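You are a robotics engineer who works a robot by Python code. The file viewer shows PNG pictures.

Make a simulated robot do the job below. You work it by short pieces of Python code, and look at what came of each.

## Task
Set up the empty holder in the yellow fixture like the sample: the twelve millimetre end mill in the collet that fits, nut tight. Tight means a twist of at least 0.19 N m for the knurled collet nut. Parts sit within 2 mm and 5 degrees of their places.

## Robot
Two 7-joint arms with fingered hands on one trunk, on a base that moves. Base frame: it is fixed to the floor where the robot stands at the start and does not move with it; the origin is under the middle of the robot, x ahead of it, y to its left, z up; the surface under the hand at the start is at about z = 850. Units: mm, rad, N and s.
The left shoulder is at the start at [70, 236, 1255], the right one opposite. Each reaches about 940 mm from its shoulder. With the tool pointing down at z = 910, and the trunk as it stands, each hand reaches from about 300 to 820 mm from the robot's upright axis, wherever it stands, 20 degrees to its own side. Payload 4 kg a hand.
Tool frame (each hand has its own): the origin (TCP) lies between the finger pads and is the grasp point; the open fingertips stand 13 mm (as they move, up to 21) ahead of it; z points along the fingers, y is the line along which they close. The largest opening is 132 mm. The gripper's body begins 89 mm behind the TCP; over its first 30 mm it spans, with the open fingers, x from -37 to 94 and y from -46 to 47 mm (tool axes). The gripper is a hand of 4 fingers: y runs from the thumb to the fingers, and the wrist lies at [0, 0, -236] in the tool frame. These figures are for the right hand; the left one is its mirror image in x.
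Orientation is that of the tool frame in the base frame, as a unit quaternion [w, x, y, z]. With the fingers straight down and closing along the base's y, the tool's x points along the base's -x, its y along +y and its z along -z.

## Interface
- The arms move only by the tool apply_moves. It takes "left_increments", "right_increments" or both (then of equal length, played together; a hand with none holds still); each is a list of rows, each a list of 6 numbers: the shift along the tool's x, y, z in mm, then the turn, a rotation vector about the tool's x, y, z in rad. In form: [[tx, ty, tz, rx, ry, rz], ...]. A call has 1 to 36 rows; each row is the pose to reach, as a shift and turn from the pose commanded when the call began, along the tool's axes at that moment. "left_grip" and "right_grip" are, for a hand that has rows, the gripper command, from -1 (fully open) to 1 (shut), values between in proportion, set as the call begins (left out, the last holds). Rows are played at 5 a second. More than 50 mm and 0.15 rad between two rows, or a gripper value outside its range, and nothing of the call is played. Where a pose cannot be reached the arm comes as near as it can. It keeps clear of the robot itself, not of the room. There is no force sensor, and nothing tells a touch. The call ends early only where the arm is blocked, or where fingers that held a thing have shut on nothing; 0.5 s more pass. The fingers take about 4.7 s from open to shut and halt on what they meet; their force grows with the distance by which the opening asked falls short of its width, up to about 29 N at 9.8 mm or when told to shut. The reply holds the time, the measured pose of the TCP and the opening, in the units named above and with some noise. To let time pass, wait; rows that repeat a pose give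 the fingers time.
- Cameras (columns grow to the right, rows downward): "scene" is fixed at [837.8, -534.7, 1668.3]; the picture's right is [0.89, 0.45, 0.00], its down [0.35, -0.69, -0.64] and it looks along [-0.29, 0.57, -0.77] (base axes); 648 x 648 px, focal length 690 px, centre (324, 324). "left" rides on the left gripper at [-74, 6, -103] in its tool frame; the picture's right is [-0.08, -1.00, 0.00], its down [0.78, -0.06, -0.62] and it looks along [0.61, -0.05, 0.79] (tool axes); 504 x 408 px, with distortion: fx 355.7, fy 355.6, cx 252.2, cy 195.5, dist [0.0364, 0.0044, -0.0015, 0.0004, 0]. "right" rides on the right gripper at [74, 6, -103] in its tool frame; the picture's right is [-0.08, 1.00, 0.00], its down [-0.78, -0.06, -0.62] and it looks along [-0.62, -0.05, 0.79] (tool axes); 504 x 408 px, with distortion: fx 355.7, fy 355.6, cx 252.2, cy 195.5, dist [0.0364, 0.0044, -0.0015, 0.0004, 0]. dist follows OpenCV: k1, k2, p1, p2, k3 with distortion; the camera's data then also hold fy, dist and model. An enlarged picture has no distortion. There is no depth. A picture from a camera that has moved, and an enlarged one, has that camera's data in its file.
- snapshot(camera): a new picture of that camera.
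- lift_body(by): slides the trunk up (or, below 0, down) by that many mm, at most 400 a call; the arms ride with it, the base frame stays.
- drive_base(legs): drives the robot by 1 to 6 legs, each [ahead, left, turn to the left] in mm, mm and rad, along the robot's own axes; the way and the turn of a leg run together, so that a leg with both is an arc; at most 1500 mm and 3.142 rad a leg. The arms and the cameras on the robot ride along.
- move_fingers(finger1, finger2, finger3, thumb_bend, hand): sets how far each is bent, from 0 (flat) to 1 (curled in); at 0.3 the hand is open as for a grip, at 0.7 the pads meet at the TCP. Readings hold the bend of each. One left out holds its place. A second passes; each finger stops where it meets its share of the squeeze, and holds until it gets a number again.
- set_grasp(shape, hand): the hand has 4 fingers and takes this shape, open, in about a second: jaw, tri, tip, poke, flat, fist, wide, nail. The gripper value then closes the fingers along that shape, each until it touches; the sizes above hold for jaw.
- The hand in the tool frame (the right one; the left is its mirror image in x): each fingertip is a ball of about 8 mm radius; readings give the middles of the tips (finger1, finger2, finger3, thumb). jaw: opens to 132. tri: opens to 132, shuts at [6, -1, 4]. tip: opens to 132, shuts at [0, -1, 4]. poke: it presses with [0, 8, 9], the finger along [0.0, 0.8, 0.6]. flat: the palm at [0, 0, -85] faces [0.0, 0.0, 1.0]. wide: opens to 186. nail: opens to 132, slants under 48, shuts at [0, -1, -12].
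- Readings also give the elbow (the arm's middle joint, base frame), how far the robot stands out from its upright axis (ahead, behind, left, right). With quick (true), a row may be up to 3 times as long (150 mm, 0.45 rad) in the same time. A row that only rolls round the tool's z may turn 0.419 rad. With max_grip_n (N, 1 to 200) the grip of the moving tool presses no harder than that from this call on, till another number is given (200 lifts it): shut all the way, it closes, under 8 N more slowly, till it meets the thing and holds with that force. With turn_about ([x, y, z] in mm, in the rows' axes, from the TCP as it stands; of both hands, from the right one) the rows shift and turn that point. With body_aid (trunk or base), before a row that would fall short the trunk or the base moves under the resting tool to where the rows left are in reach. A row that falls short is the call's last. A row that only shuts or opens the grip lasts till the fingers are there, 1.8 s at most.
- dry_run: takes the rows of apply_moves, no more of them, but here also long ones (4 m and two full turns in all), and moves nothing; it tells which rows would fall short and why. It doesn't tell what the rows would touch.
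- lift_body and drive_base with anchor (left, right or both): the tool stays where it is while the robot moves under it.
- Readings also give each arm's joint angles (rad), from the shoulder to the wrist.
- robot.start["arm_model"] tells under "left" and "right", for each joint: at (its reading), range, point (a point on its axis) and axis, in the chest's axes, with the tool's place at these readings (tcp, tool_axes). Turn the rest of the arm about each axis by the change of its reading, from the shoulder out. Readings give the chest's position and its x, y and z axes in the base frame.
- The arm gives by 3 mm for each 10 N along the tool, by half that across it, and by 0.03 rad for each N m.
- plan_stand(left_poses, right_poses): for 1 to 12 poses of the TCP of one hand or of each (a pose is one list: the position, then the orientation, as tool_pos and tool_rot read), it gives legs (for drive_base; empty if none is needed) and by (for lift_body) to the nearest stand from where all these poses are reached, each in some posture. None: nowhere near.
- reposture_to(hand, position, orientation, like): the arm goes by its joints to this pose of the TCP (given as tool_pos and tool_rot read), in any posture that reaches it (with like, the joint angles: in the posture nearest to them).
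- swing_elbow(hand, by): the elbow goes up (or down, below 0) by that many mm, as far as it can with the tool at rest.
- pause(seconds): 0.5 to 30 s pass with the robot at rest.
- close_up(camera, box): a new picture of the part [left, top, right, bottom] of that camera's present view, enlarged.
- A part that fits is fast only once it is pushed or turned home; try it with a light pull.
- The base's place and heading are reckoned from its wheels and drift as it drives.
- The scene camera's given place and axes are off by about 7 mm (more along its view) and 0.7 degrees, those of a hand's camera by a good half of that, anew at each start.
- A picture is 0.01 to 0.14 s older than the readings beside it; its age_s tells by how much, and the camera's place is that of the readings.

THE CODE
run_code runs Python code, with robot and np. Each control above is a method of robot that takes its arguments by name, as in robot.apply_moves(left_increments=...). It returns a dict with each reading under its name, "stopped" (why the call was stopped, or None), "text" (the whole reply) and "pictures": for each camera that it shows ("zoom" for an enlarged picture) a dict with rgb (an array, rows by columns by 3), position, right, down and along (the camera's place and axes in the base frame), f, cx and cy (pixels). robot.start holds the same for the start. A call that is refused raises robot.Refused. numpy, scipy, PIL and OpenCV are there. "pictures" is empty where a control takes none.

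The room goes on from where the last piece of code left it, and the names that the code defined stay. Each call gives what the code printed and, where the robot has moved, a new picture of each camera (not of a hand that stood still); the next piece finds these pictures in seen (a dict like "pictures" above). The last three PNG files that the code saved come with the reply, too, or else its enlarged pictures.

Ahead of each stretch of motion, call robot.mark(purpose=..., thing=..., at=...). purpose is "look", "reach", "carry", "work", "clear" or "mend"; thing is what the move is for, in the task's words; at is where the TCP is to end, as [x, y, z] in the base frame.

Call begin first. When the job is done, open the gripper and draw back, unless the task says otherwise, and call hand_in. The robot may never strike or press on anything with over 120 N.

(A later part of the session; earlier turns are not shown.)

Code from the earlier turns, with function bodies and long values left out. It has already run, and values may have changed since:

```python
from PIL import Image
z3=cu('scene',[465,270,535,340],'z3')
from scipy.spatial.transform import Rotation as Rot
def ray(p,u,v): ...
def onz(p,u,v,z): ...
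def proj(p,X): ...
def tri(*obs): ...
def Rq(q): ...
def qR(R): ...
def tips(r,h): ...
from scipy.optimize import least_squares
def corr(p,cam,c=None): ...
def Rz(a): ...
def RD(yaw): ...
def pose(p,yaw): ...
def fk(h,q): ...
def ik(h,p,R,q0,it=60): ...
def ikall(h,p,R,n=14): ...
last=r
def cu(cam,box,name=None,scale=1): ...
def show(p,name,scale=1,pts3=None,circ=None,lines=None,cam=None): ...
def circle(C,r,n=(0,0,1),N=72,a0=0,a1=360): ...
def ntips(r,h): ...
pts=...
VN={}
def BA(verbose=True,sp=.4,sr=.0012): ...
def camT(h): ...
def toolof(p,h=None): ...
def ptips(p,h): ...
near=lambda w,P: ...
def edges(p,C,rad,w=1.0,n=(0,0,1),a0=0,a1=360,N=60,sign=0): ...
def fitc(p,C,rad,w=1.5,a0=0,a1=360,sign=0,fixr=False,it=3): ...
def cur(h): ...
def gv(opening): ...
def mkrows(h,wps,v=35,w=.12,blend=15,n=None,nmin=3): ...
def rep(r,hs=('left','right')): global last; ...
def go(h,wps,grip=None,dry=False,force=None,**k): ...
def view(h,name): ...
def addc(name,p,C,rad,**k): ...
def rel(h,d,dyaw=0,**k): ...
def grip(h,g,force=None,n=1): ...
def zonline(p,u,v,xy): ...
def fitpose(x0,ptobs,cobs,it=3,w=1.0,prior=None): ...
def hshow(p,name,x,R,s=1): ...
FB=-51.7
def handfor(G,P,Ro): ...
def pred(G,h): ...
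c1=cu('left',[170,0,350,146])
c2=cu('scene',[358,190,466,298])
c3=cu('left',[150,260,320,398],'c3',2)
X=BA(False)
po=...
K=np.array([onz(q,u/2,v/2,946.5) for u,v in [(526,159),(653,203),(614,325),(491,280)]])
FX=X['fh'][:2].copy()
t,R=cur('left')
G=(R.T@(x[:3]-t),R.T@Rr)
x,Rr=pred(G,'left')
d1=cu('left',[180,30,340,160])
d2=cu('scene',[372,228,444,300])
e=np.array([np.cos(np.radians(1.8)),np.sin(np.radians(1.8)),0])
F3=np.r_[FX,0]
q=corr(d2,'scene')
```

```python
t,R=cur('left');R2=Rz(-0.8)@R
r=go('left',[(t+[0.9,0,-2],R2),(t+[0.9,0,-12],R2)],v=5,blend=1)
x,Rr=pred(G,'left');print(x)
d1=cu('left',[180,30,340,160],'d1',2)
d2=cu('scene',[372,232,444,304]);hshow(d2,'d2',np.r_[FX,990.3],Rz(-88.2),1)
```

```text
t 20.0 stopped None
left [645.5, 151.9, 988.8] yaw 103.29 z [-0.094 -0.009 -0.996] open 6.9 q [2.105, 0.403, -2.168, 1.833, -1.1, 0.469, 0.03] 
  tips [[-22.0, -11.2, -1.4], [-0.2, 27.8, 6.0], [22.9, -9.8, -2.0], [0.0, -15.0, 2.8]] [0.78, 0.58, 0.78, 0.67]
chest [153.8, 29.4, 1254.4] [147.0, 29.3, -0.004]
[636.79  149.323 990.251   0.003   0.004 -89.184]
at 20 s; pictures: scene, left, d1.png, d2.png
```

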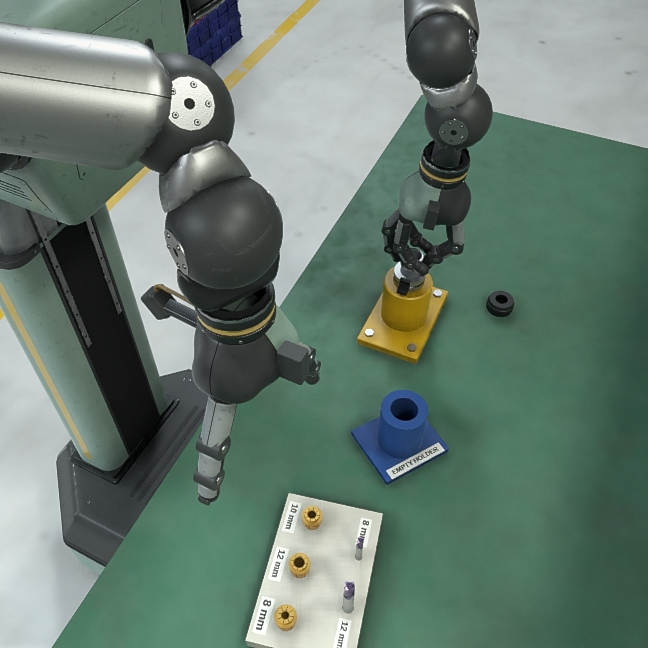

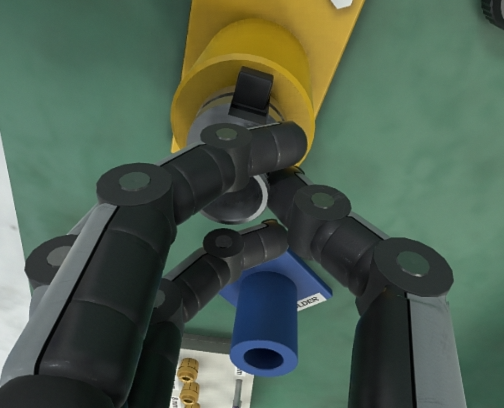

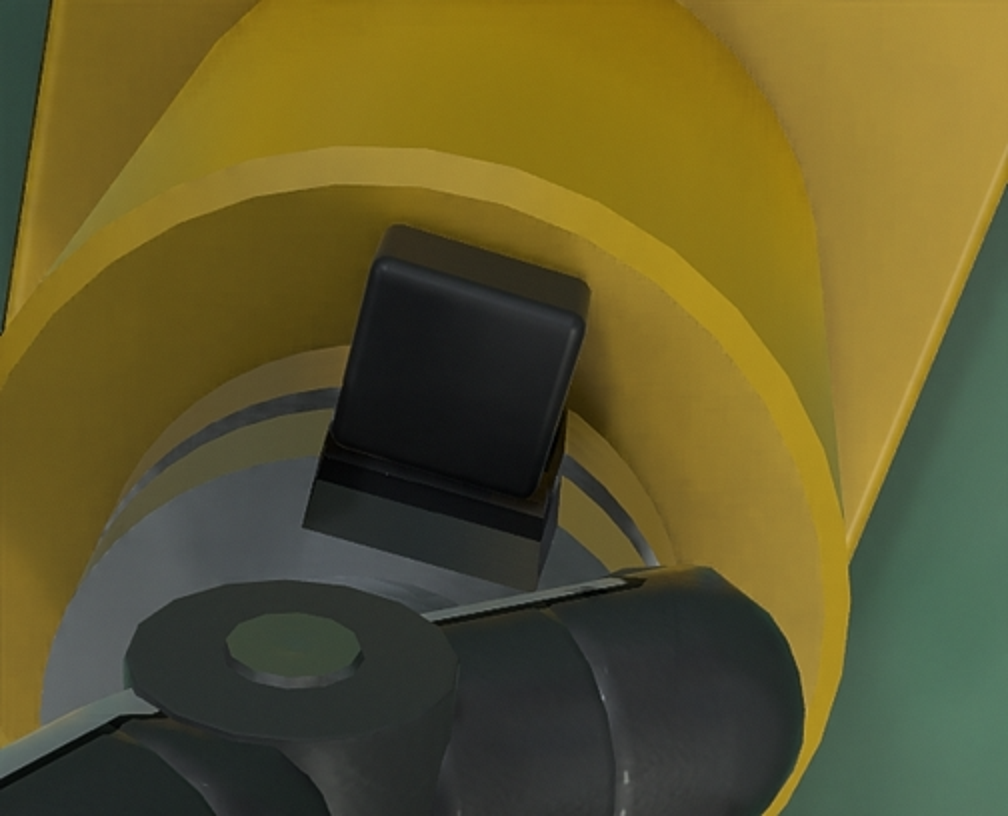

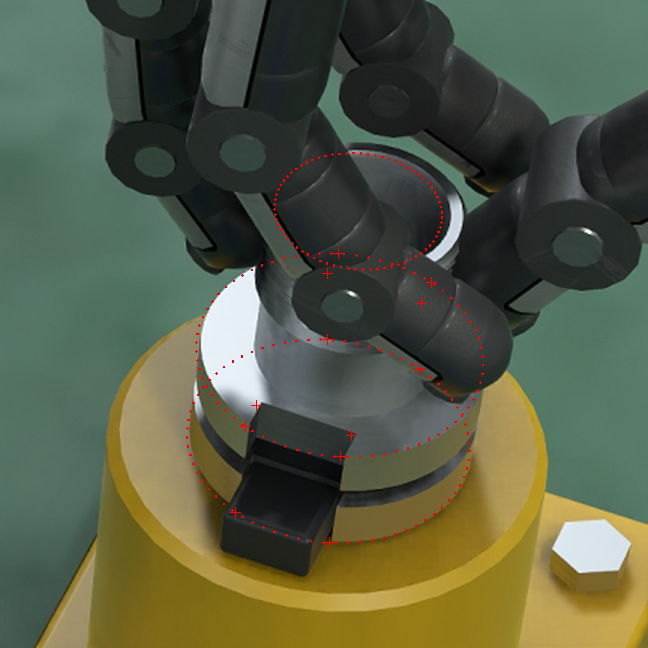

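```python
robot.mark(purpose="clear",thing="the empty holder",at=[790,285,1060])
r=grip('left',gv(62))
t,R=cur('left')
W=[(t+[3,0,45],R),([790,285,1060],42)]
go('left',W,dry=True)
if r['left_opening']>45: r=go('left',W,blend=10)
```

```text
t 22.1 stopped None
left [645.1, 151.5, 988.9] yaw 103.13 z [-0.097 -0.01  -0.995] open 65.1 q [2.103, 0.403, -2.168, 1.831, -1.1, 0.471, 0.028] 
  tips [[-22.7, 38.7, 4.4], [-0.2, 48.7, 5.1], [23.2, 39.6, 4.6], [-0.2, -40.4, 4.5]] [0.51, 0.45, 0.51, 0.51]
chest [152.3, 28.9, 1255.5] [147.0, 29.3, -0.004]
13 every row is in reach
left fingertips at the last pose, as now bent (base frame): [[782.0, 329.0, 1056.0], [758.0, 322.0, 1055.0], [747.0, 299.0, 1056.0], [817.0, 255.0, 1057.0]]
t 25.2 stopped None
left [791.1, 285.0, 1059.6] yaw 41.94 z [ 0.006 -0.004 -1.   ] open 62.0 q [2.152, 0.403, -2.347, 1.274, -1.216, 0.654, -1.625] 
  tips [[-22.7, 38.7, 4.4], [0.2, 40.2, 5.4], [23.2, 39.6, 4.6], [-0.2, -40.4, 4.5]] [0.51, 0.51, 0.51, 0.51]
chest [152.1, 29.7, 1252.9] [147.0, 29.3, -0.004]
at 25 s; pictures: scene, left
```

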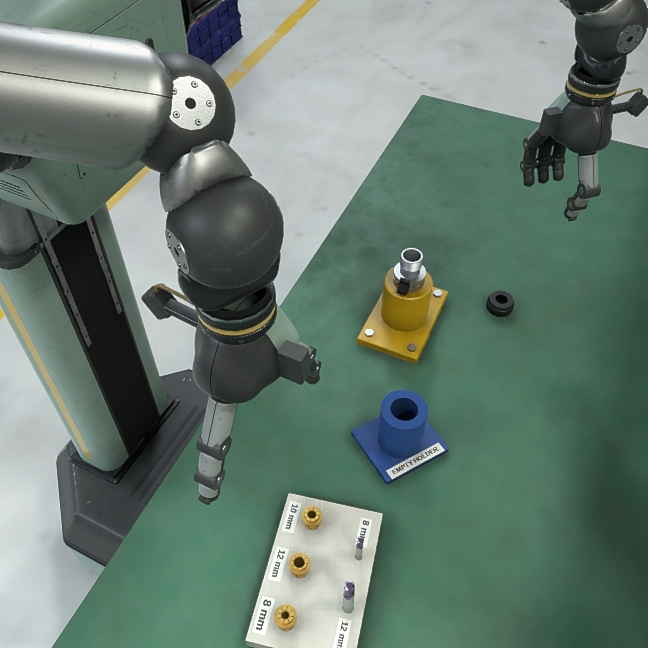

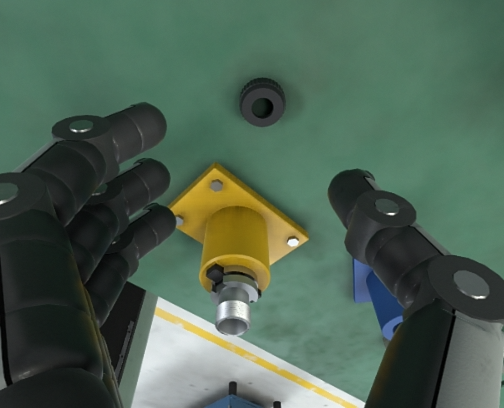

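```python
t,R=view('left','L5')
e1=cu('left',[178,255,288,345]);e1['view']='L5';hshow(e1,'e1',np.r_[FX,990.3],Rz(-88.2),2)
e2=cu('scene',[380,242,440,302]);hshow(e2,'e2',np.r_[FX,990.3],Rz(-88.2),1)
e3=cu('left',[220,68,304,136],'e3',1);e3['view']='L5'
```

```text
L5 [ 791.251  286.231 1059.604] yaw 42.02 [ 0.004 -0.004 -1.   ]
at 25 s; pictures: e1.png, e2.png, e3.png
```

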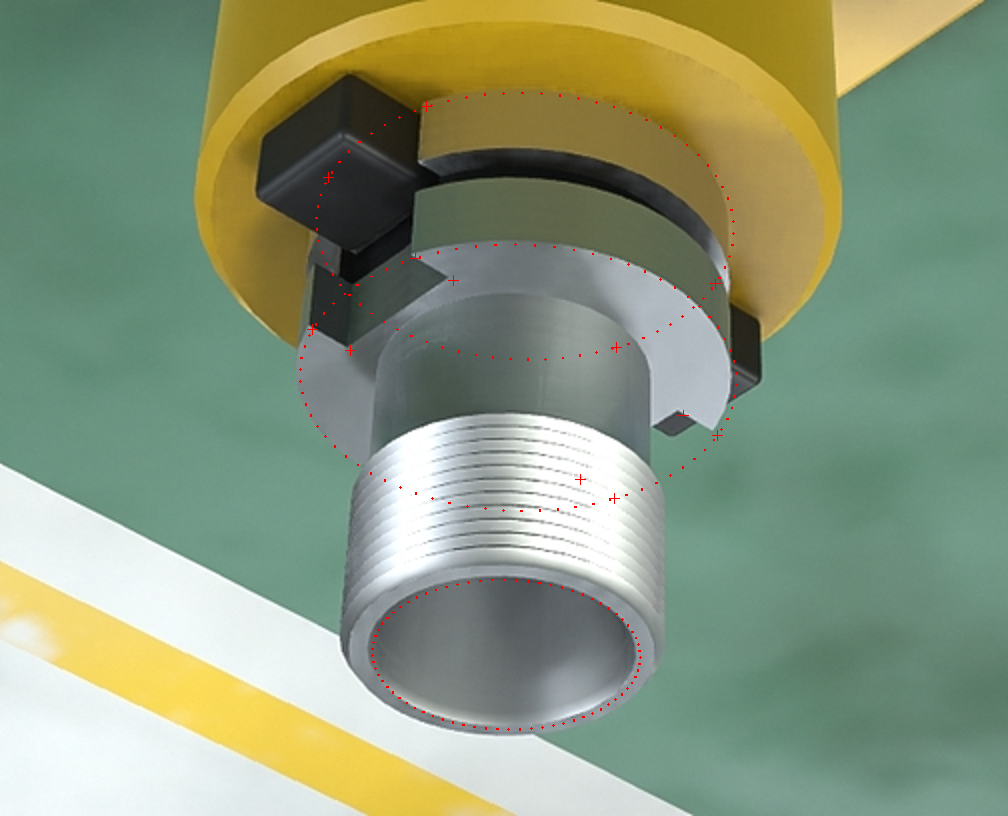

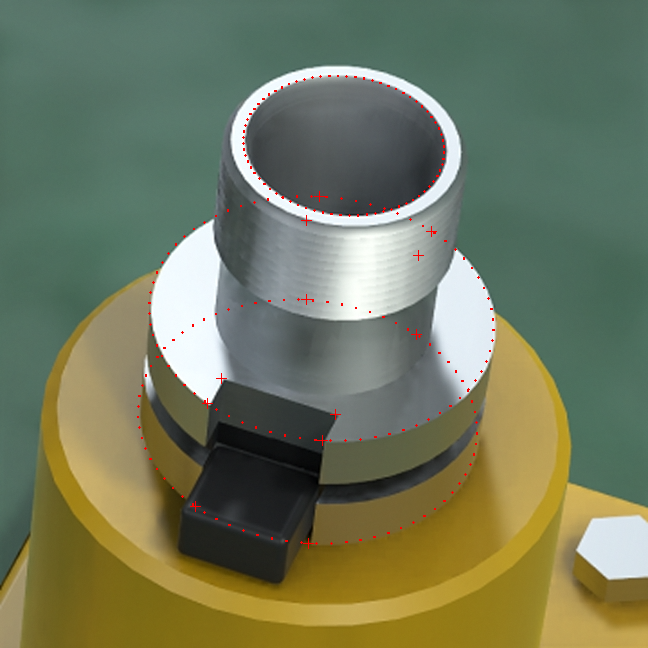

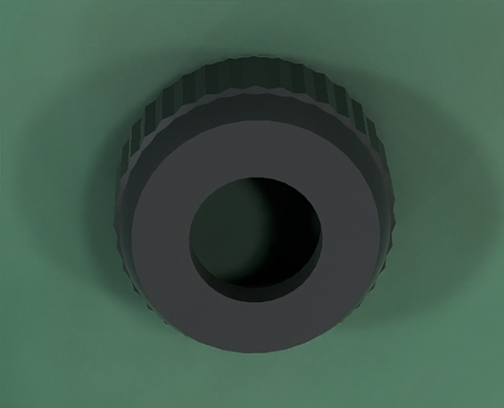

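```python
addc('nose',e1,[*FX,990.3],13.1,w=.8);addc('nose',e2,[*FX,990.3],13.1,w=.8)
N0=tri((corr(z3,'scene'),340,270),(corr(e3,'left'),256,239))[0];print(N0)
addc('nut',z3,N0,9.7,w=1.2,sign=1);addc('nut',e3,N0,9.7,w=1.2,sign=1)
X=BA(sp=.7)
C=X['c12']
g1=cu('scene',[275,540,325,590]);
prof=[(0,6.8),(0,9.3),(-3,9.3),(-5,13),(-10,13),(-20,11.5)]
show(g1,'g1',1,None,[(C+[0,0,z],r_) for z,r_ in prof])
show(c3,'g2',5,None,[(C+[0,0,z],r_) for z,r_ in prof]);Image.open('g2.png').crop((450,850,950,1600)).save('g2.png')
show(z3,'g3',1,None,[(X['nut'][:3]+[0,0,z],r_) for z,r_ in [(0,18),(-4,21.3),(-18,21.3)]])
```

```text
nose left [636.97 151.02 990.3 ] 13.11 (52, 0.042)
nose scene [637.14 150.39 990.3 ] 13.14 (60, 0.032)
[763.4 242.5 870.3]
nut scene [763.69 242.32 870.3 ] 9.92 (60, 0.023)
nut left [762.67 242.32 870.3 ] 9.91 (60, 0.022)
scene [ 3.5  0.9 -2.6] [0.69 0.22 0.45] sd [1.5 1.6 1.4] [0.11 0.09 0.07]
right [-2.2  0.6  1. ] [-0.06 -0.24 -0.07] sd [0.4 0.4 0.4] [0.12 0.11 0.09]
left [  1.7  -4.2 -10. ] [-0.01 -0.51  0.28] sd [0.3 0.3 0.4] [0.08 0.09 0.08]
c12 [ 679.5 -277.   891.8] [0.6 0.7 0.8] [-0.   0.1  0.2  0.  -0.2  0.2 -0.1 -0.3]
c10 [ 665.7 -218.5  891.8] [0.6 0.6 0.8] [ 0.1 -0.1 -0.1  0.   0.   0.1 -0.2 -0.1]
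c8 [ 693.2 -335.4  891.8] [0.7 0.7 0.8] [-0.1  0.1  0.4  0.  -0.2  0.2 -0.1  0. ]
m12 [ 748.5 -291.2  940.8] [0.6 0.6 0.7] [ 0.2 -0.3 -0.6  0.2  0.3 -0.3 -0.1  0.   0.2 -0.1]
m8 [ 734.9 -232.8  920.9] [0.6 0.6 0.7] [ 0.2  0.2  0.  -0.2  0.2 -0.2 -0.1  0.2  0.1  0.1]
r1 [ 622.2 -198.   871.5] [0.6 0.6 0.8] [-0.  -0.1 -0.  -0.  -0.   0. ]
r2 [ 738.7 -170.8  871.5] [0.6 0.6 0.8] [-0.1  0.1  0.3 -0.1 -0.2  0.1 -0.  -0.1  0.1  0.1]
r3 [ 663.1 -372.9  871.5] [0.7 0.8 0.8] [-0.1 -0.   0.1  0.4 -0.  -0.2]
r4 [ 779.8 -345.5  871.5] [0.8 0.8 0.8] [ 0.  -0.1 -0.  -0.  -0.  -0.1  0.1  0.1]
l12a [ 642.4 -265.2  871.5] [0.6 0.7 0.8] [ 0.4 -0.1  0.2 -0.2 -0.5 -0.1]
l12b [ 651.6 -303.8  871.5] [0.6 0.7 0.8] [ 0.  -0.1 -0.2  0.1  0.1 -0. ]
l12c [ 666.3 -300.3  871.5] [0.6 0.7 0.8] [-0.3  0.1 -0.4 -0.2  0.6  0.3]
bolt1 [604.5  89.3 869.4] [0.5 0.5 1. ] [0. 0. 0. 0.]
hin [715.34 -57.31 986.23  13.1 ] [0.4 0.5 0.5 0.1] chi 0.7
hfl [715.35 -57.29 954.45  23.  ] [0.4 0.5 0.6 0.1] chi 0.5
fh [636.51 150.19 938.59  16.91] [0.4 0.4 0.7 0.1] chi 0.8
nose [636.76 150.58 990.02  13.14] [0.4 0.6 0.7 0.1] chi 0.3
nut [763.08 242.34 870.36   9.92] [0.5 0.7 0.9 0.1] chi 0.3
{'prior': 24.2, 'views': 7.5, 'drift': 0.2, 'known': 3.9, 'sil': 7.8, 'geo': 0.4} drift [-0.575 -0.064 -0.002]
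at 25 s; pictures: g1.png, g2.png, g3.png
```

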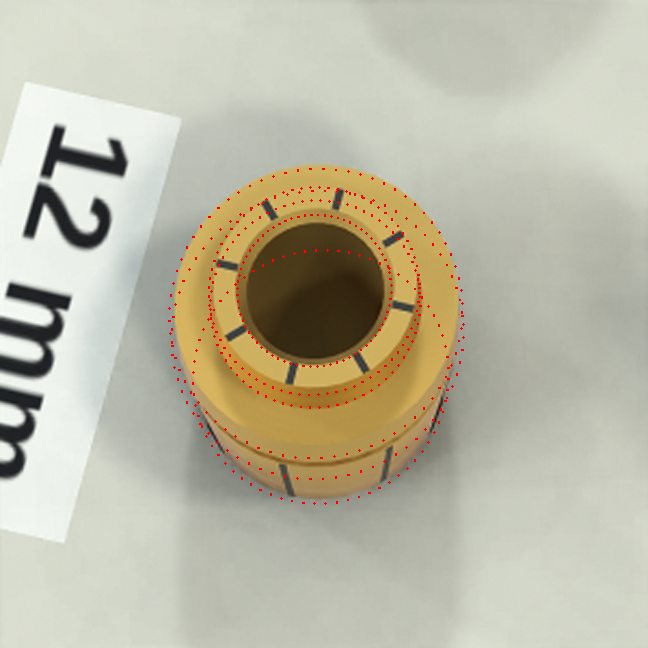

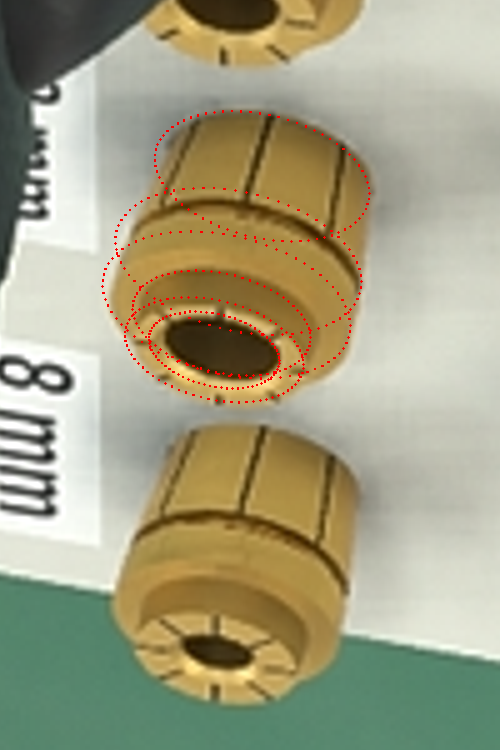

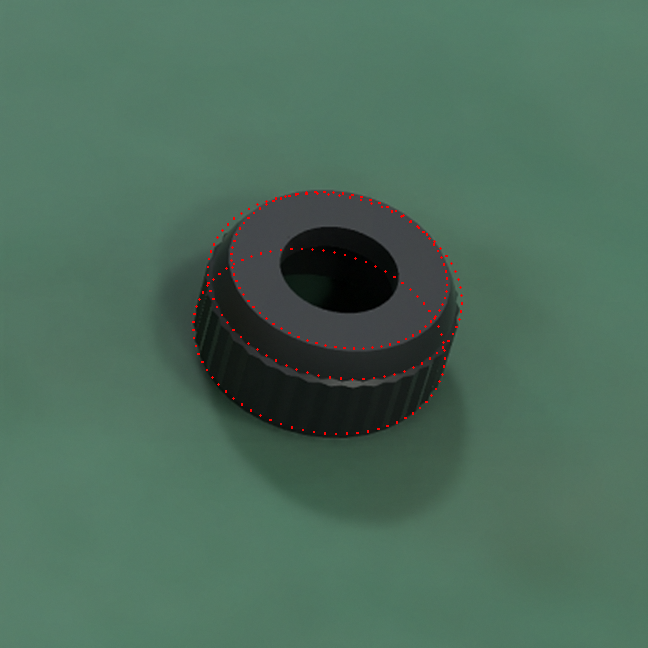

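```python
t,R=cur('right');print(t)
def row(P,Rt): return list((np.array(P)-t)@R)+list(Rot.from_matrix(R.T@Rt).as_rotvec())
print(robot.dry_run(right_increments=[row([679.5,-277,950],RD(45)),row([679.5,-277,889],RD(45)),row([679.5,-277,1040],RD(45)),row([636.7,150.5,1040],RD(70))])['text'])
ch=np.array(last['chest position'])
qq,e_,m_,el=ik('right',np.array([679.5,-277,1040])-ch,RD(45),[1.72,.8,-1.98,1.75,-1.26,.05,.1]);print(qq,e_,m_,el+ch)
q0=np.array(last['right_joint angles'])
for s in np.linspace(0,1,11):
    pp,RR,P,A=fk('right',q0+(qq-q0)*s);print((pp+ch).round(),RR[:,2].round(2),(P[3]+ch).round())
```

```text
[ 628.353 -257.558 1125.69 ]
right hand would fall short: row 4 (row 4: joint 1, 2, 5 at its end (1 is at the shoulder); short by 289.0 mm and 0.297 rad; another posture of the arm reaches the last pose; with body_aid the robot looks for a place from which the rows are in reach)
right fingertips at the last pose, as now bent (base frame): [[559.0, 154.0, 1036.0], [567.0, 176.0, 1036.0], [575.0, 197.0, 1036.0], [707.0, 125.0, 1038.0]]
[ 2.186  0.796 -2.17   1.756 -1.363  0.387  0.087] 4.3780438551644055e-13 0.10278068334281287 [ 441.607 -435.272 1390.626]
[ 626. -256. 1129.] [ 0. -0. -1.] [ 365. -395. 1506.]
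[ 618. -359. 1157.] [ 0.12  0.05 -0.99] [ 291. -448. 1493.]
[ 593. -428. 1149.] [ 0.2   0.14 -0.97] [ 232. -492. 1452.]
[ 575. -455. 1113.] [ 0.26  0.27 -0.93] [ 200. -525. 1393.]
[ 575. -440. 1065.] [ 0.26  0.4  -0.88] [ 198. -545. 1329.]
[ 590. -394. 1025.] [ 0.22  0.52 -0.82] [ 227. -553. 1275.]
[ 611. -332. 1000.] [ 0.14  0.59 -0.8 ] [ 277. -549. 1243.]
[ 628. -275.  991.] [ 0.04  0.57 -0.82] [ 336. -533. 1240.]
[ 642. -240.  991.] [-0.04  0.47 -0.88] [ 391. -508. 1268.]
[ 658. -239. 1004.] [-0.06  0.27 -0.96] [ 429. -474. 1321.]
[ 679. -277. 1040.] [-0.  0. -1.] [ 442. -435. 1391.]
at 25 s; pictures: scene
```

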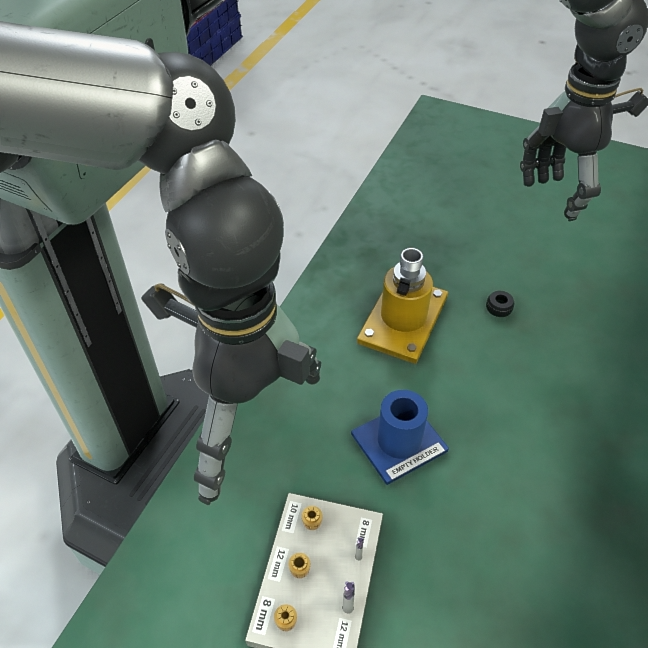

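```python
robot.mark(purpose="reach",thing="the 12 mm collet",at=[679,-277,889])
r=robot.reposture_to(hand='right',position=[679.5,-277,1070],orientation=qR(RD(45)),like=[2.2,.8,-2.15,1.73,-1.36,.45,.1]);rep(r)
if not r['stopped']:
    r=robot.set_grasp(shape='tip',hand='right');rep(r,('right',))
    go('right',[([679.5,-277,935],45)],dry=True)
```

```text
t 32.1 stopped None
left [791.1, 284.6, 1061.9] yaw 42.09 z [ 0.007 -0.006 -1.   ] open 62.0 q [2.152, 0.405, -2.346, 1.278, -1.216, 0.651, -1.621] 
  tips [[-22.7, 38.7, 4.4], [0.2, 40.2, 5.4], [23.2, 39.6, 4.6], [-0.2, -40.4, 4.5]] [0.51, 0.51, 0.51, 0.51]
right [680.9, -277.4, 1069.5] yaw 45.03 z [-0.002  0.004 -1.   ] open 131.9 q [2.297, 0.77, -2.238, 1.768, -1.349, 0.464, 0.093] 
  tips [[22.9, 74.6, 5.3], [-0.3, 73.6, 4.7], [-23.3, 74.0, 4.8], [0.1, -75.9, 4.0]] [0.3, 0.3, 0.3, 0.3]
chest [153.6, 28.9, 1255.4] [147.0, 29.3, -0.004]
t 33.0 stopped None
right [681.0, -277.4, 1069.6] yaw 45.03 z [-0.002  0.004 -1.   ] open 132.0 q [2.297, 0.77, -2.238, 1.768, -1.349, 0.464, 0.091] 
  tips [[22.6, 100.0, -8.7], [-0.3, 73.6, 4.7], [-23.0, 100.2, -9.1], [-0.1, -75.4, 3.7]] [0.03, 0.3, 0.03, 0.24]
chest [153.5, 28.8, 1255.4] [147.0, 29.3, -0.004]
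6 every row is in reach
right fingertips at the last pose, as now bent (base frame): [[592.0, -222.0, 944.0], [627.0, -224.0, 930.0], [625.0, -189.0, 944.0], [733.0, -330.0, 932.0]]
at 33 s; pictures: scene, right
```

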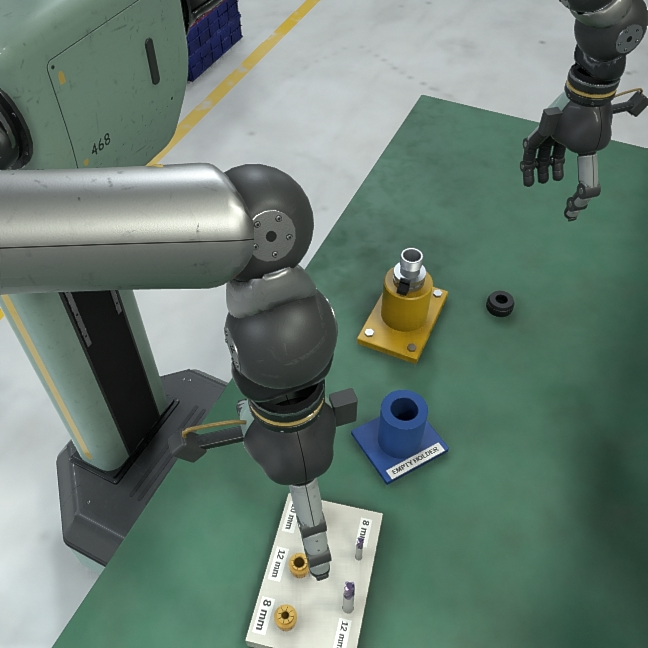

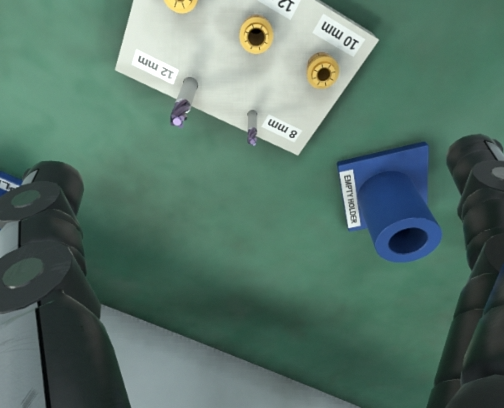

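```python
view('right','R2')
h1=cu('right',[105,0,385,165],'h1',2);h1['view']='R2'
print(proj(corr(h1,'right'),[X[k] for k in('c12','c10','r1','r2','r4','m12','m8')])*2)
r=go('right',[([679.5,-277,924],45)],grip=gv(40),n=14)
view('right','R3')
h3=cu('right',[170,80,340,218]);h3['view']='R3';show(h3,'h3',2,None,[(X['c12']+[0,0,z],r_) for z,r_ in [(0,7),(0,9.2),(-4.5,12.6)]])
```

```text
R2 [ 679.636 -278.337 1069.551] yaw 45.12 [ 0.     0.005 -1.   ]
[[548.036 208.97 ]
 [790.233 341.594]
 [984.406 220.964]
 [697.798 628.217]
 [ 43.906 327.621]
 [266.532 509.866]
 [535.647 581.081]]
t 36.2 stopped None
right [678.2, -275.4, 924.0] yaw 45.13 z [ 0.  0. -1.] open 41.3 q [1.99, 0.796, -2.241, 1.777, -1.159, 0.204, 0.138] 
  tips [[23.3, 101.1, -12.6], [-0.3, 28.6, 5.2], [-22.8, 102.3, -12.5], [-0.1, -29.6, 2.6]] [0.02, 0.58, 0.02, 0.57]
chest [153.8, 28.8, 1254.9] [147.0, 29.3, -0.004]
R3 [ 678.462 -277.733  923.328] yaw 45.22 [-0.001 -0.003 -1.   ]
at 36 s; pictures: scene, right, h1.png, h3.png
```

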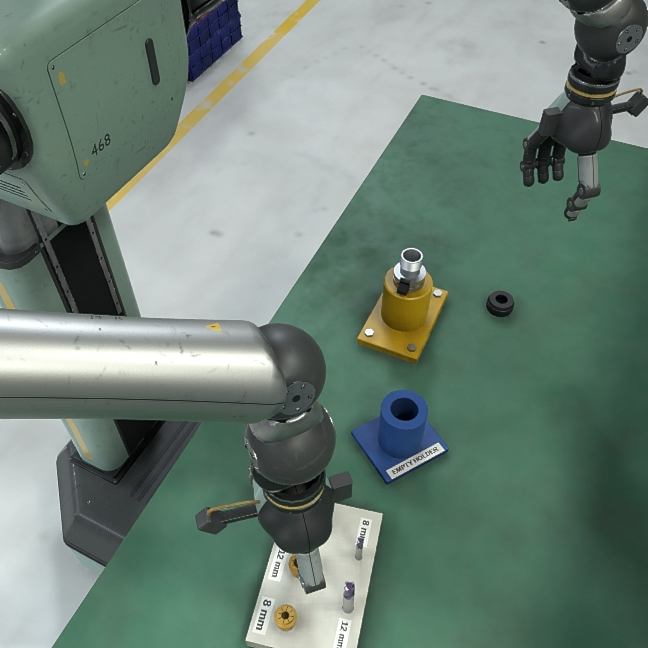

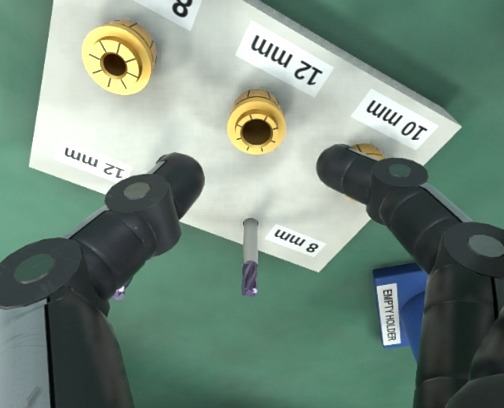

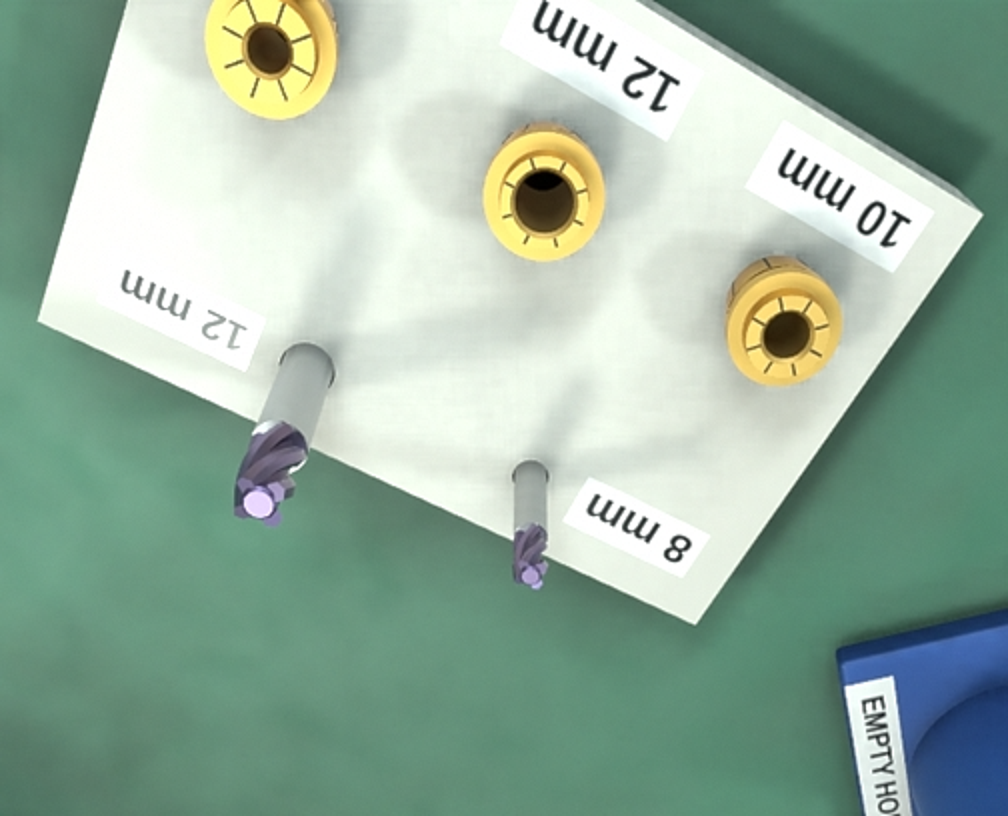

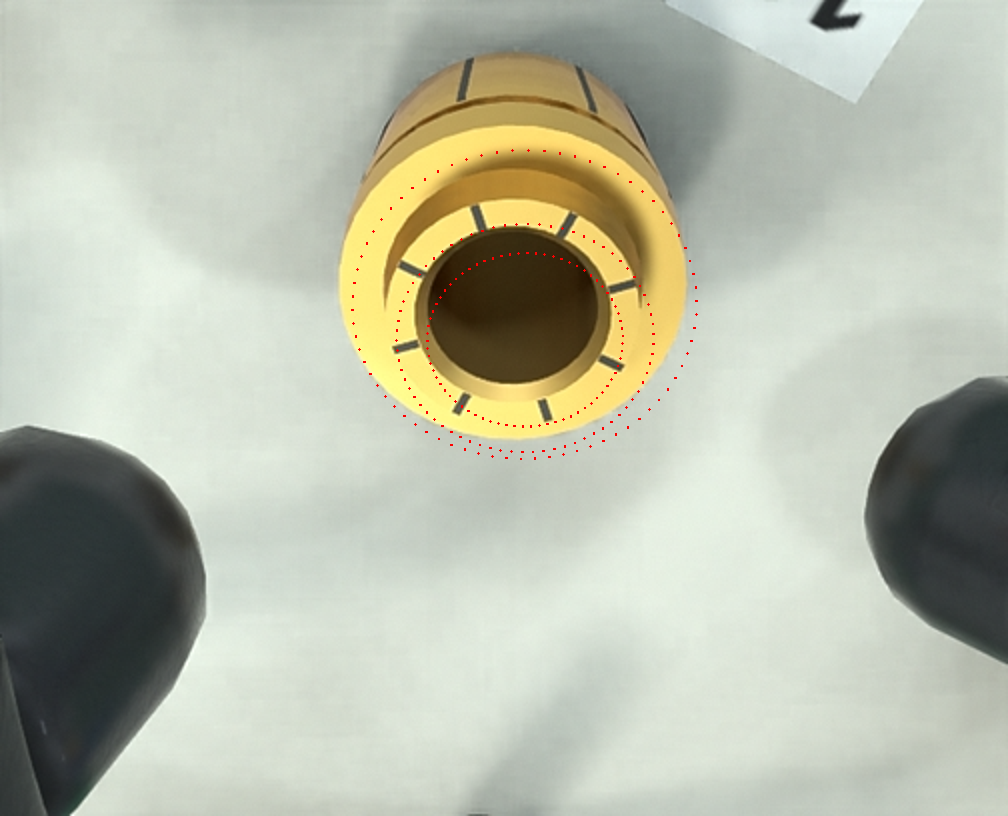

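```python
h4=cu('right',[20,0,480,372],'h4',3);h4['view']='R3'
for k,(u,v) in dict(c12=(544.5,203),c10=(786.5,335),c8=(267.5,50),r1=(983.5,213.5),r2=(695,625),r4=(37.5,320),m12=(257.5,503),m8=(530.5,574.5)).items(): pts[k].append((h1,u/2,v/2))
print(proj(corr(h4,'right'),[X[k] for k in('c12','c8','r1','r2','r4','m8','l12a','l12b','l12c')])*3)
```

```text
[[ 784.378  450.948]
 [ 319.264  233.833]
 [1451.802  433.536]
 [ 986.303  906.025]
 [  39.621  562.4  ]
 [ 763.047  980.032]
 [1038.727  237.05 ]
 [ 768.685   87.34 ]
 [ 714.697  199.783]]
at 36 s; pictures: h4.png
```

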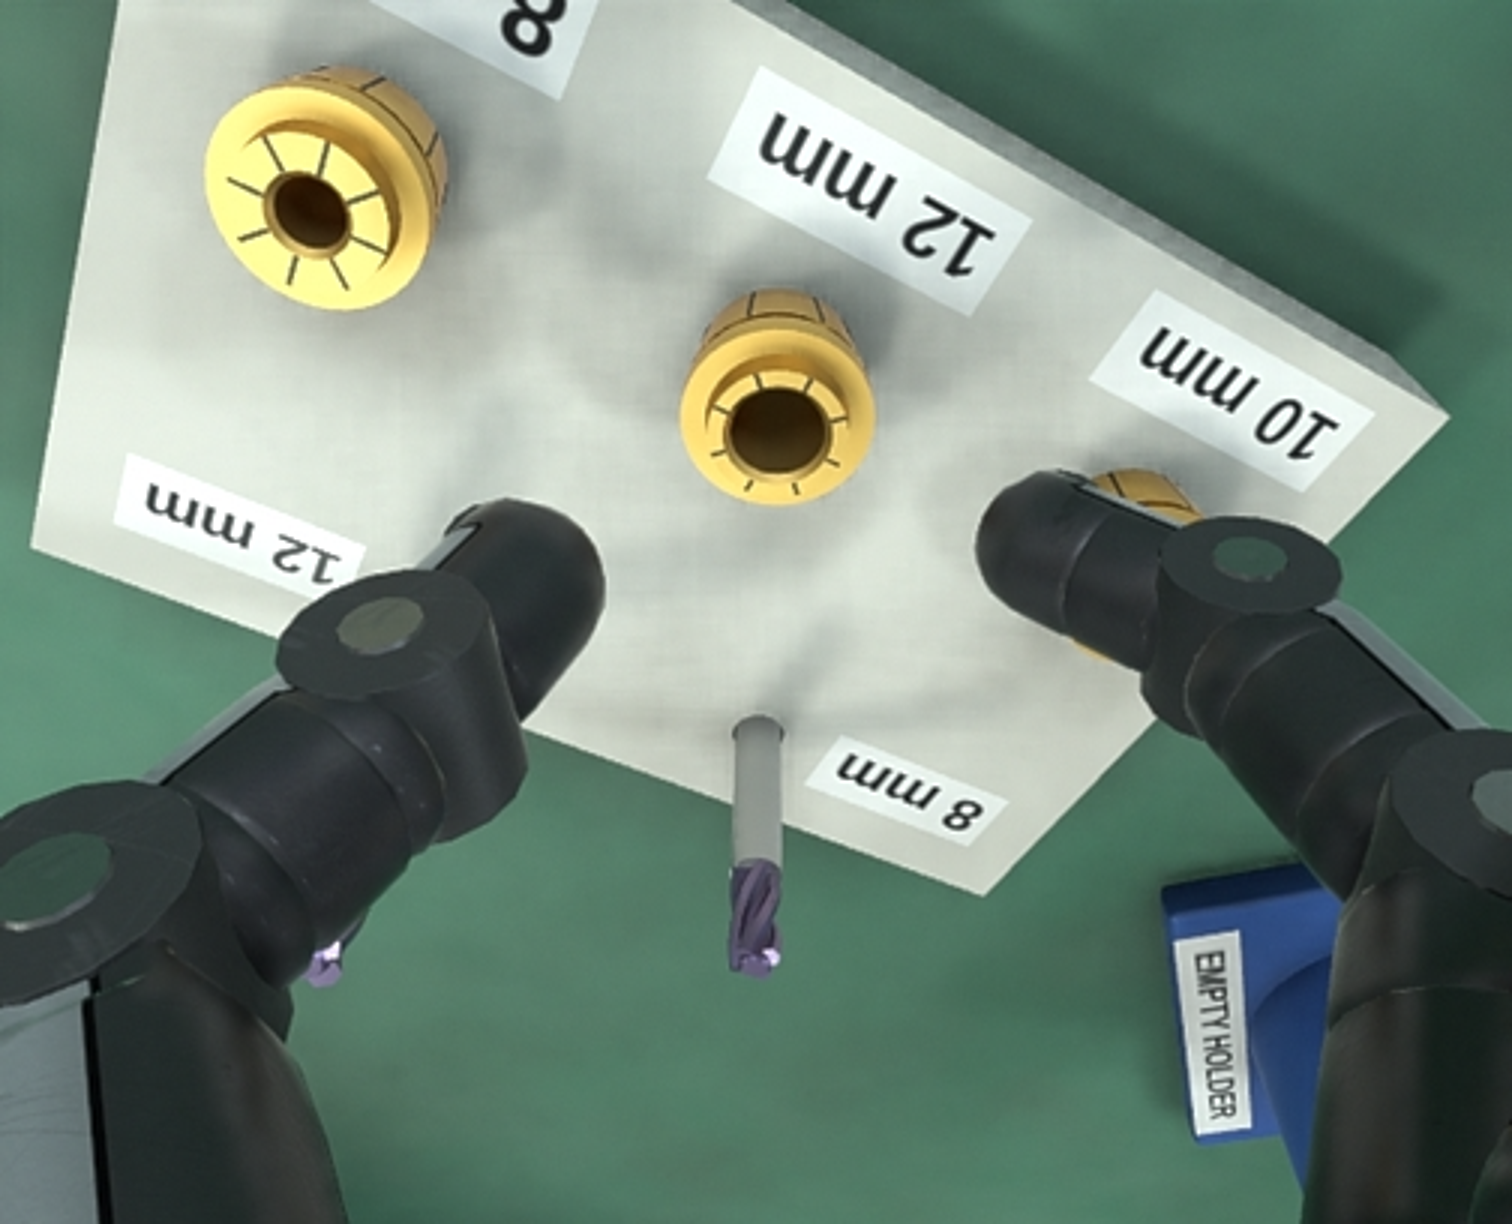

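```python
for k,(u,v) in dict(c12=(777.5,435),c8=(306,214),r1=(1450,416.5),r2=(985,897),r4=(30,548),m8=(755,963),l12a=(1032,220),l12b=(760,66),l12c=(706,178)).items(): pts[k].append((h4,u/3,v/3))
X=BA(False,sp=.8,sr=.0015)
def true_tool(p):
    t,R=toolof(p);Rv,tv=VN[p['view']];return Rv@t+tv,Rv@R
t,R=true_tool(h4);print(t,R[:,2],X['c12'],X['m12'],X['r1'],'collet in tool',(X['c12']-t)@R)
def ball(p,uvs,rad):
    t,R=toolof(p);q=corr(p,p['cam']);rs=[ray(q,u,v) for u,v in uvs]
    def f(x):
        P=t+R@np.array([0,x[0],x[1]]);return [np.linalg.norm(np.cross(P-o,d))-x[2] for o,d in rs]+[(x[2]-rad)*.3]
    o,d=ray(q,*np.mean(uvs,0));P=(o+d*(-(o-t)@R[:,0])/(d@R[:,0])-t)@R
    s=least_squares(f,[P[1]+np.sign(P[1])*4,P[2]-3,rad]);return s.x.round(2),np.round(s.fun,1)
print(ball(h3,np.array([(28,425),(102,440),(155,474),(193,520),(206,580),(205,625),(183,685)])/2,9.6))
print(ball(h3,np.array([(978,377),(912,408),(882,446),(865,515),(878,565),(925,618)])/2,7.8))
```

```text
scene [ 3.5  0.6 -4.6] [0.63 0.18 0.47] sd [1.5 1.6 1.1] [0.1  0.09 0.06]
right [-1.8  0.7  1. ] [-0.05 -0.34 -0.11] sd [0.4 0.3 0.4] [0.1  0.1  0.08]
left [  1.7  -4.2 -10. ] [-0.02 -0.52  0.26] sd [0.3 0.3 0.4] [0.08 0.09 0.09]
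hin [715.27 -57.97 985.84  13.12] [0.4 0.5 0.5 0.1] chi 0.8
hfl [715.27 -57.98 953.97  23.04] [0.4 0.5 0.5 0.1] chi 0.5
fh [636.19 149.95 937.84  16.96] [0.4 0.5 0.7 0.1] chi 0.8
nose [636.54 150.15 989.66  13.16] [0.5 0.7 0.7 0.1] chi 0.3
nut [763.06 242.05 869.52   9.94] [0.5 0.7 0.9 0.1] chi 0.3
{'prior': 25.3, 'views': 11.9, 'drift': 0.4, 'known': 3.7, 'sil': 8.0, 'geo': 0.5} drift [-1.056 -0.52  -0.002]
[ 679.137 -276.887  923.624] [-0.001 -0.003 -1.   ] [ 679.293 -278.124  891.31 ] [ 748.584 -292.446  940.281] [ 621.807 -199.075  870.881] collet in tool [ 0.695 -0.938 32.317]
(array([-29.95,   1.93,  10.18]), array([ 0.1, -0.1, -0. ,  0.1, -0.1, -0. ,  0.1,  0.2]))
(array([28.45,  4.76,  7.95]), array([ 0.,  0., -0.,  0., -0.,  0.,  0.]))
at 36 s; pictures: none, as the robot has not moved
```

```python
def relt(h,d,**k):
    t,R=cur(h);return go(h,[(t+R@np.array(d,float),R)],**k)
r=relt('right',[0.7,-1.2,36.7],v=20)
r=grip('right',1,force=10)
i1=cu('right',[150,120,360,290],'i1',2)
```

```text
t 37.9 stopped None
right [680.8, -278.5, 888.3] yaw 45.13 z [ 0.  0. -1.] open 41.3 q [1.878, 0.806, -2.197, 1.74, -1.14, 0.136, 0.11] 
  tips [[23.3, 101.1, -12.6], [-0.3, 28.6, 5.2], [-22.8, 102.3, -12.5], [-0.1, -29.6, 2.6]] [0.02, 0.58, 0.02, 0.57]
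chest [153.7, 28.8, 1255.1] [147.0, 29.3, -0.004]
t 39.8 stopped None
right [680.4, -278.2, 888.0] yaw 45.13 z [ 0.  0. -1.] open 22.2 q [1.876, 0.805, -2.197, 1.74, -1.14, 0.138, 0.11] 
  tips [[23.0, 91.2, -2.5], [0.0, 16.8, 5.2], [-23.3, 90.9, -3.3], [-0.1, -19.8, 2.9]] [0.14, 0.65, 0.14, 0.63]
chest [153.6, 28.9, 1255.1] [147.0, 29.3, -0.004]
at 40 s; pictures: scene, right, i1.png
```

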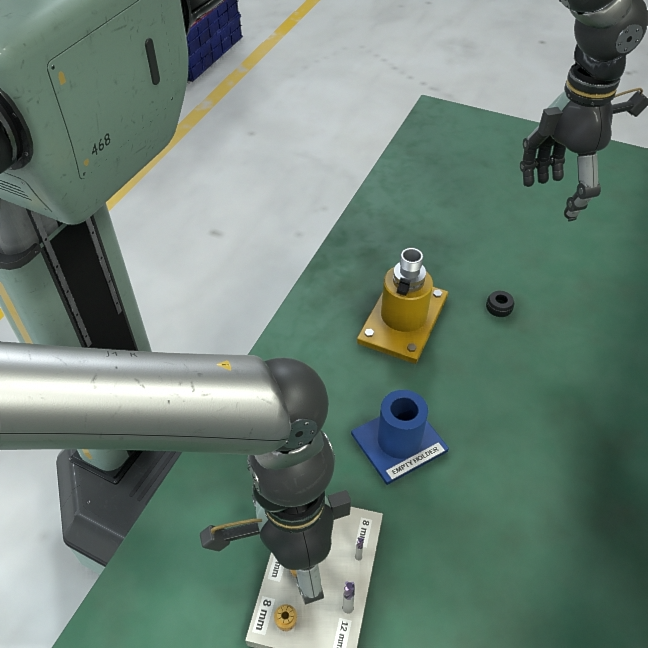

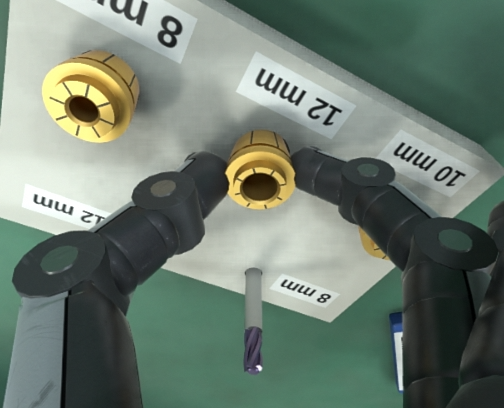

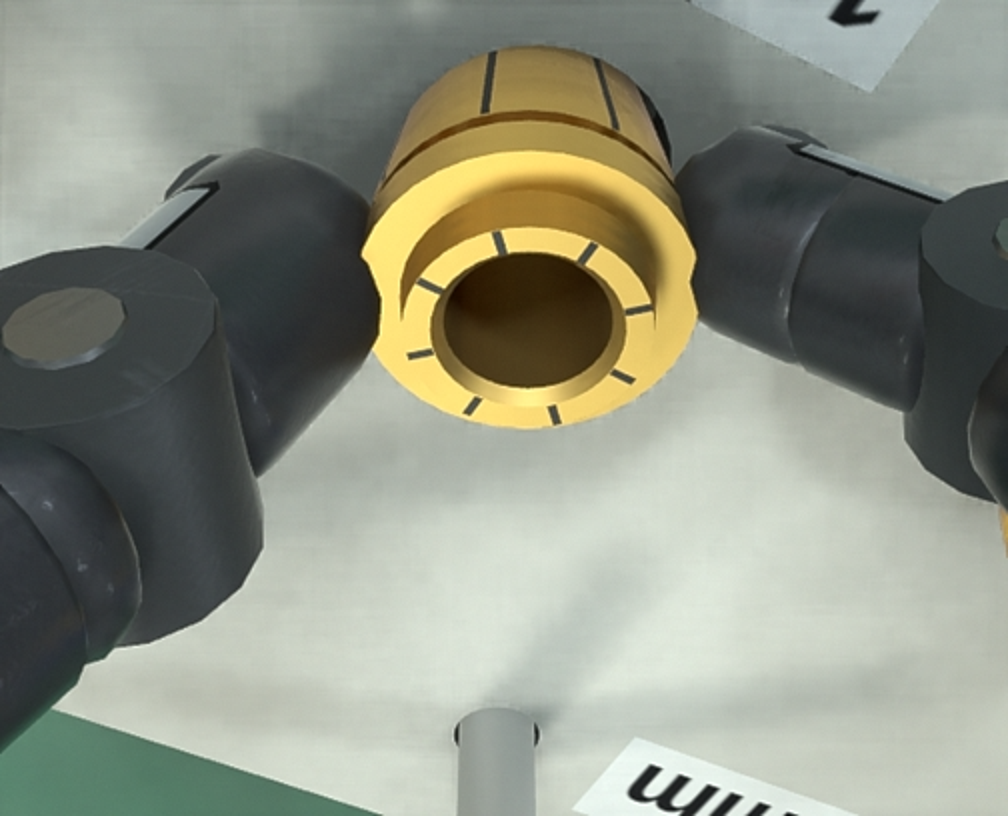

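```python
NO=X['nose'][:3].copy()
robot.mark(purpose="carry",thing="the 12 mm collet",at=[637,150,1000])
t,R=cur('right')
W=[(t+[0,0,65],R),([645,50,1045],65),([NO[0],NO[1],1045],70),([NO[0],NO[1],1029],70)]
rows=mkrows('right',W,blend=10);d=robot.dry_run(right_increments=rows)['text'];print(d)
if 'every row' in d:
    r=go('right',W,blend=10)
    j1=cu('left',[170,300,300,405],'j1',2)
    j2=cu('scene',[378,210,450,282],'j2')
    j3=cu('right',[150,70,360,240],'j3',2)
```

```text
every row is in reach
right fingertips at the last pose, as now bent (base frame): [[546.0, 161.0, 1032.0], [623.0, 157.0, 1024.0], [562.0, 204.0, 1032.0], [657.0, 144.0, 1026.0]]
t 44.3 stopped None
right [639.1, 150.8, 1029.4] yaw 69.89 z [ 0.002 -0.003 -1.   ] open 21.7 q [2.077, -0.188, -1.946, 1.403, -1.185, 0.562, 0.386] 
  tips [[22.6, 78.4, 3.9], [0.0, 16.8, 5.2], [-23.1, 78.0, 4.0], [-0.1, -19.8, 2.9]] [0.26, 0.65, 0.26, 0.63]
chest [153.3, 29.8, 1255.2] [147.0, 29.3, -0.004]
at 44 s; pictures: scene, right, j1.png, j2.png, j3.png
```

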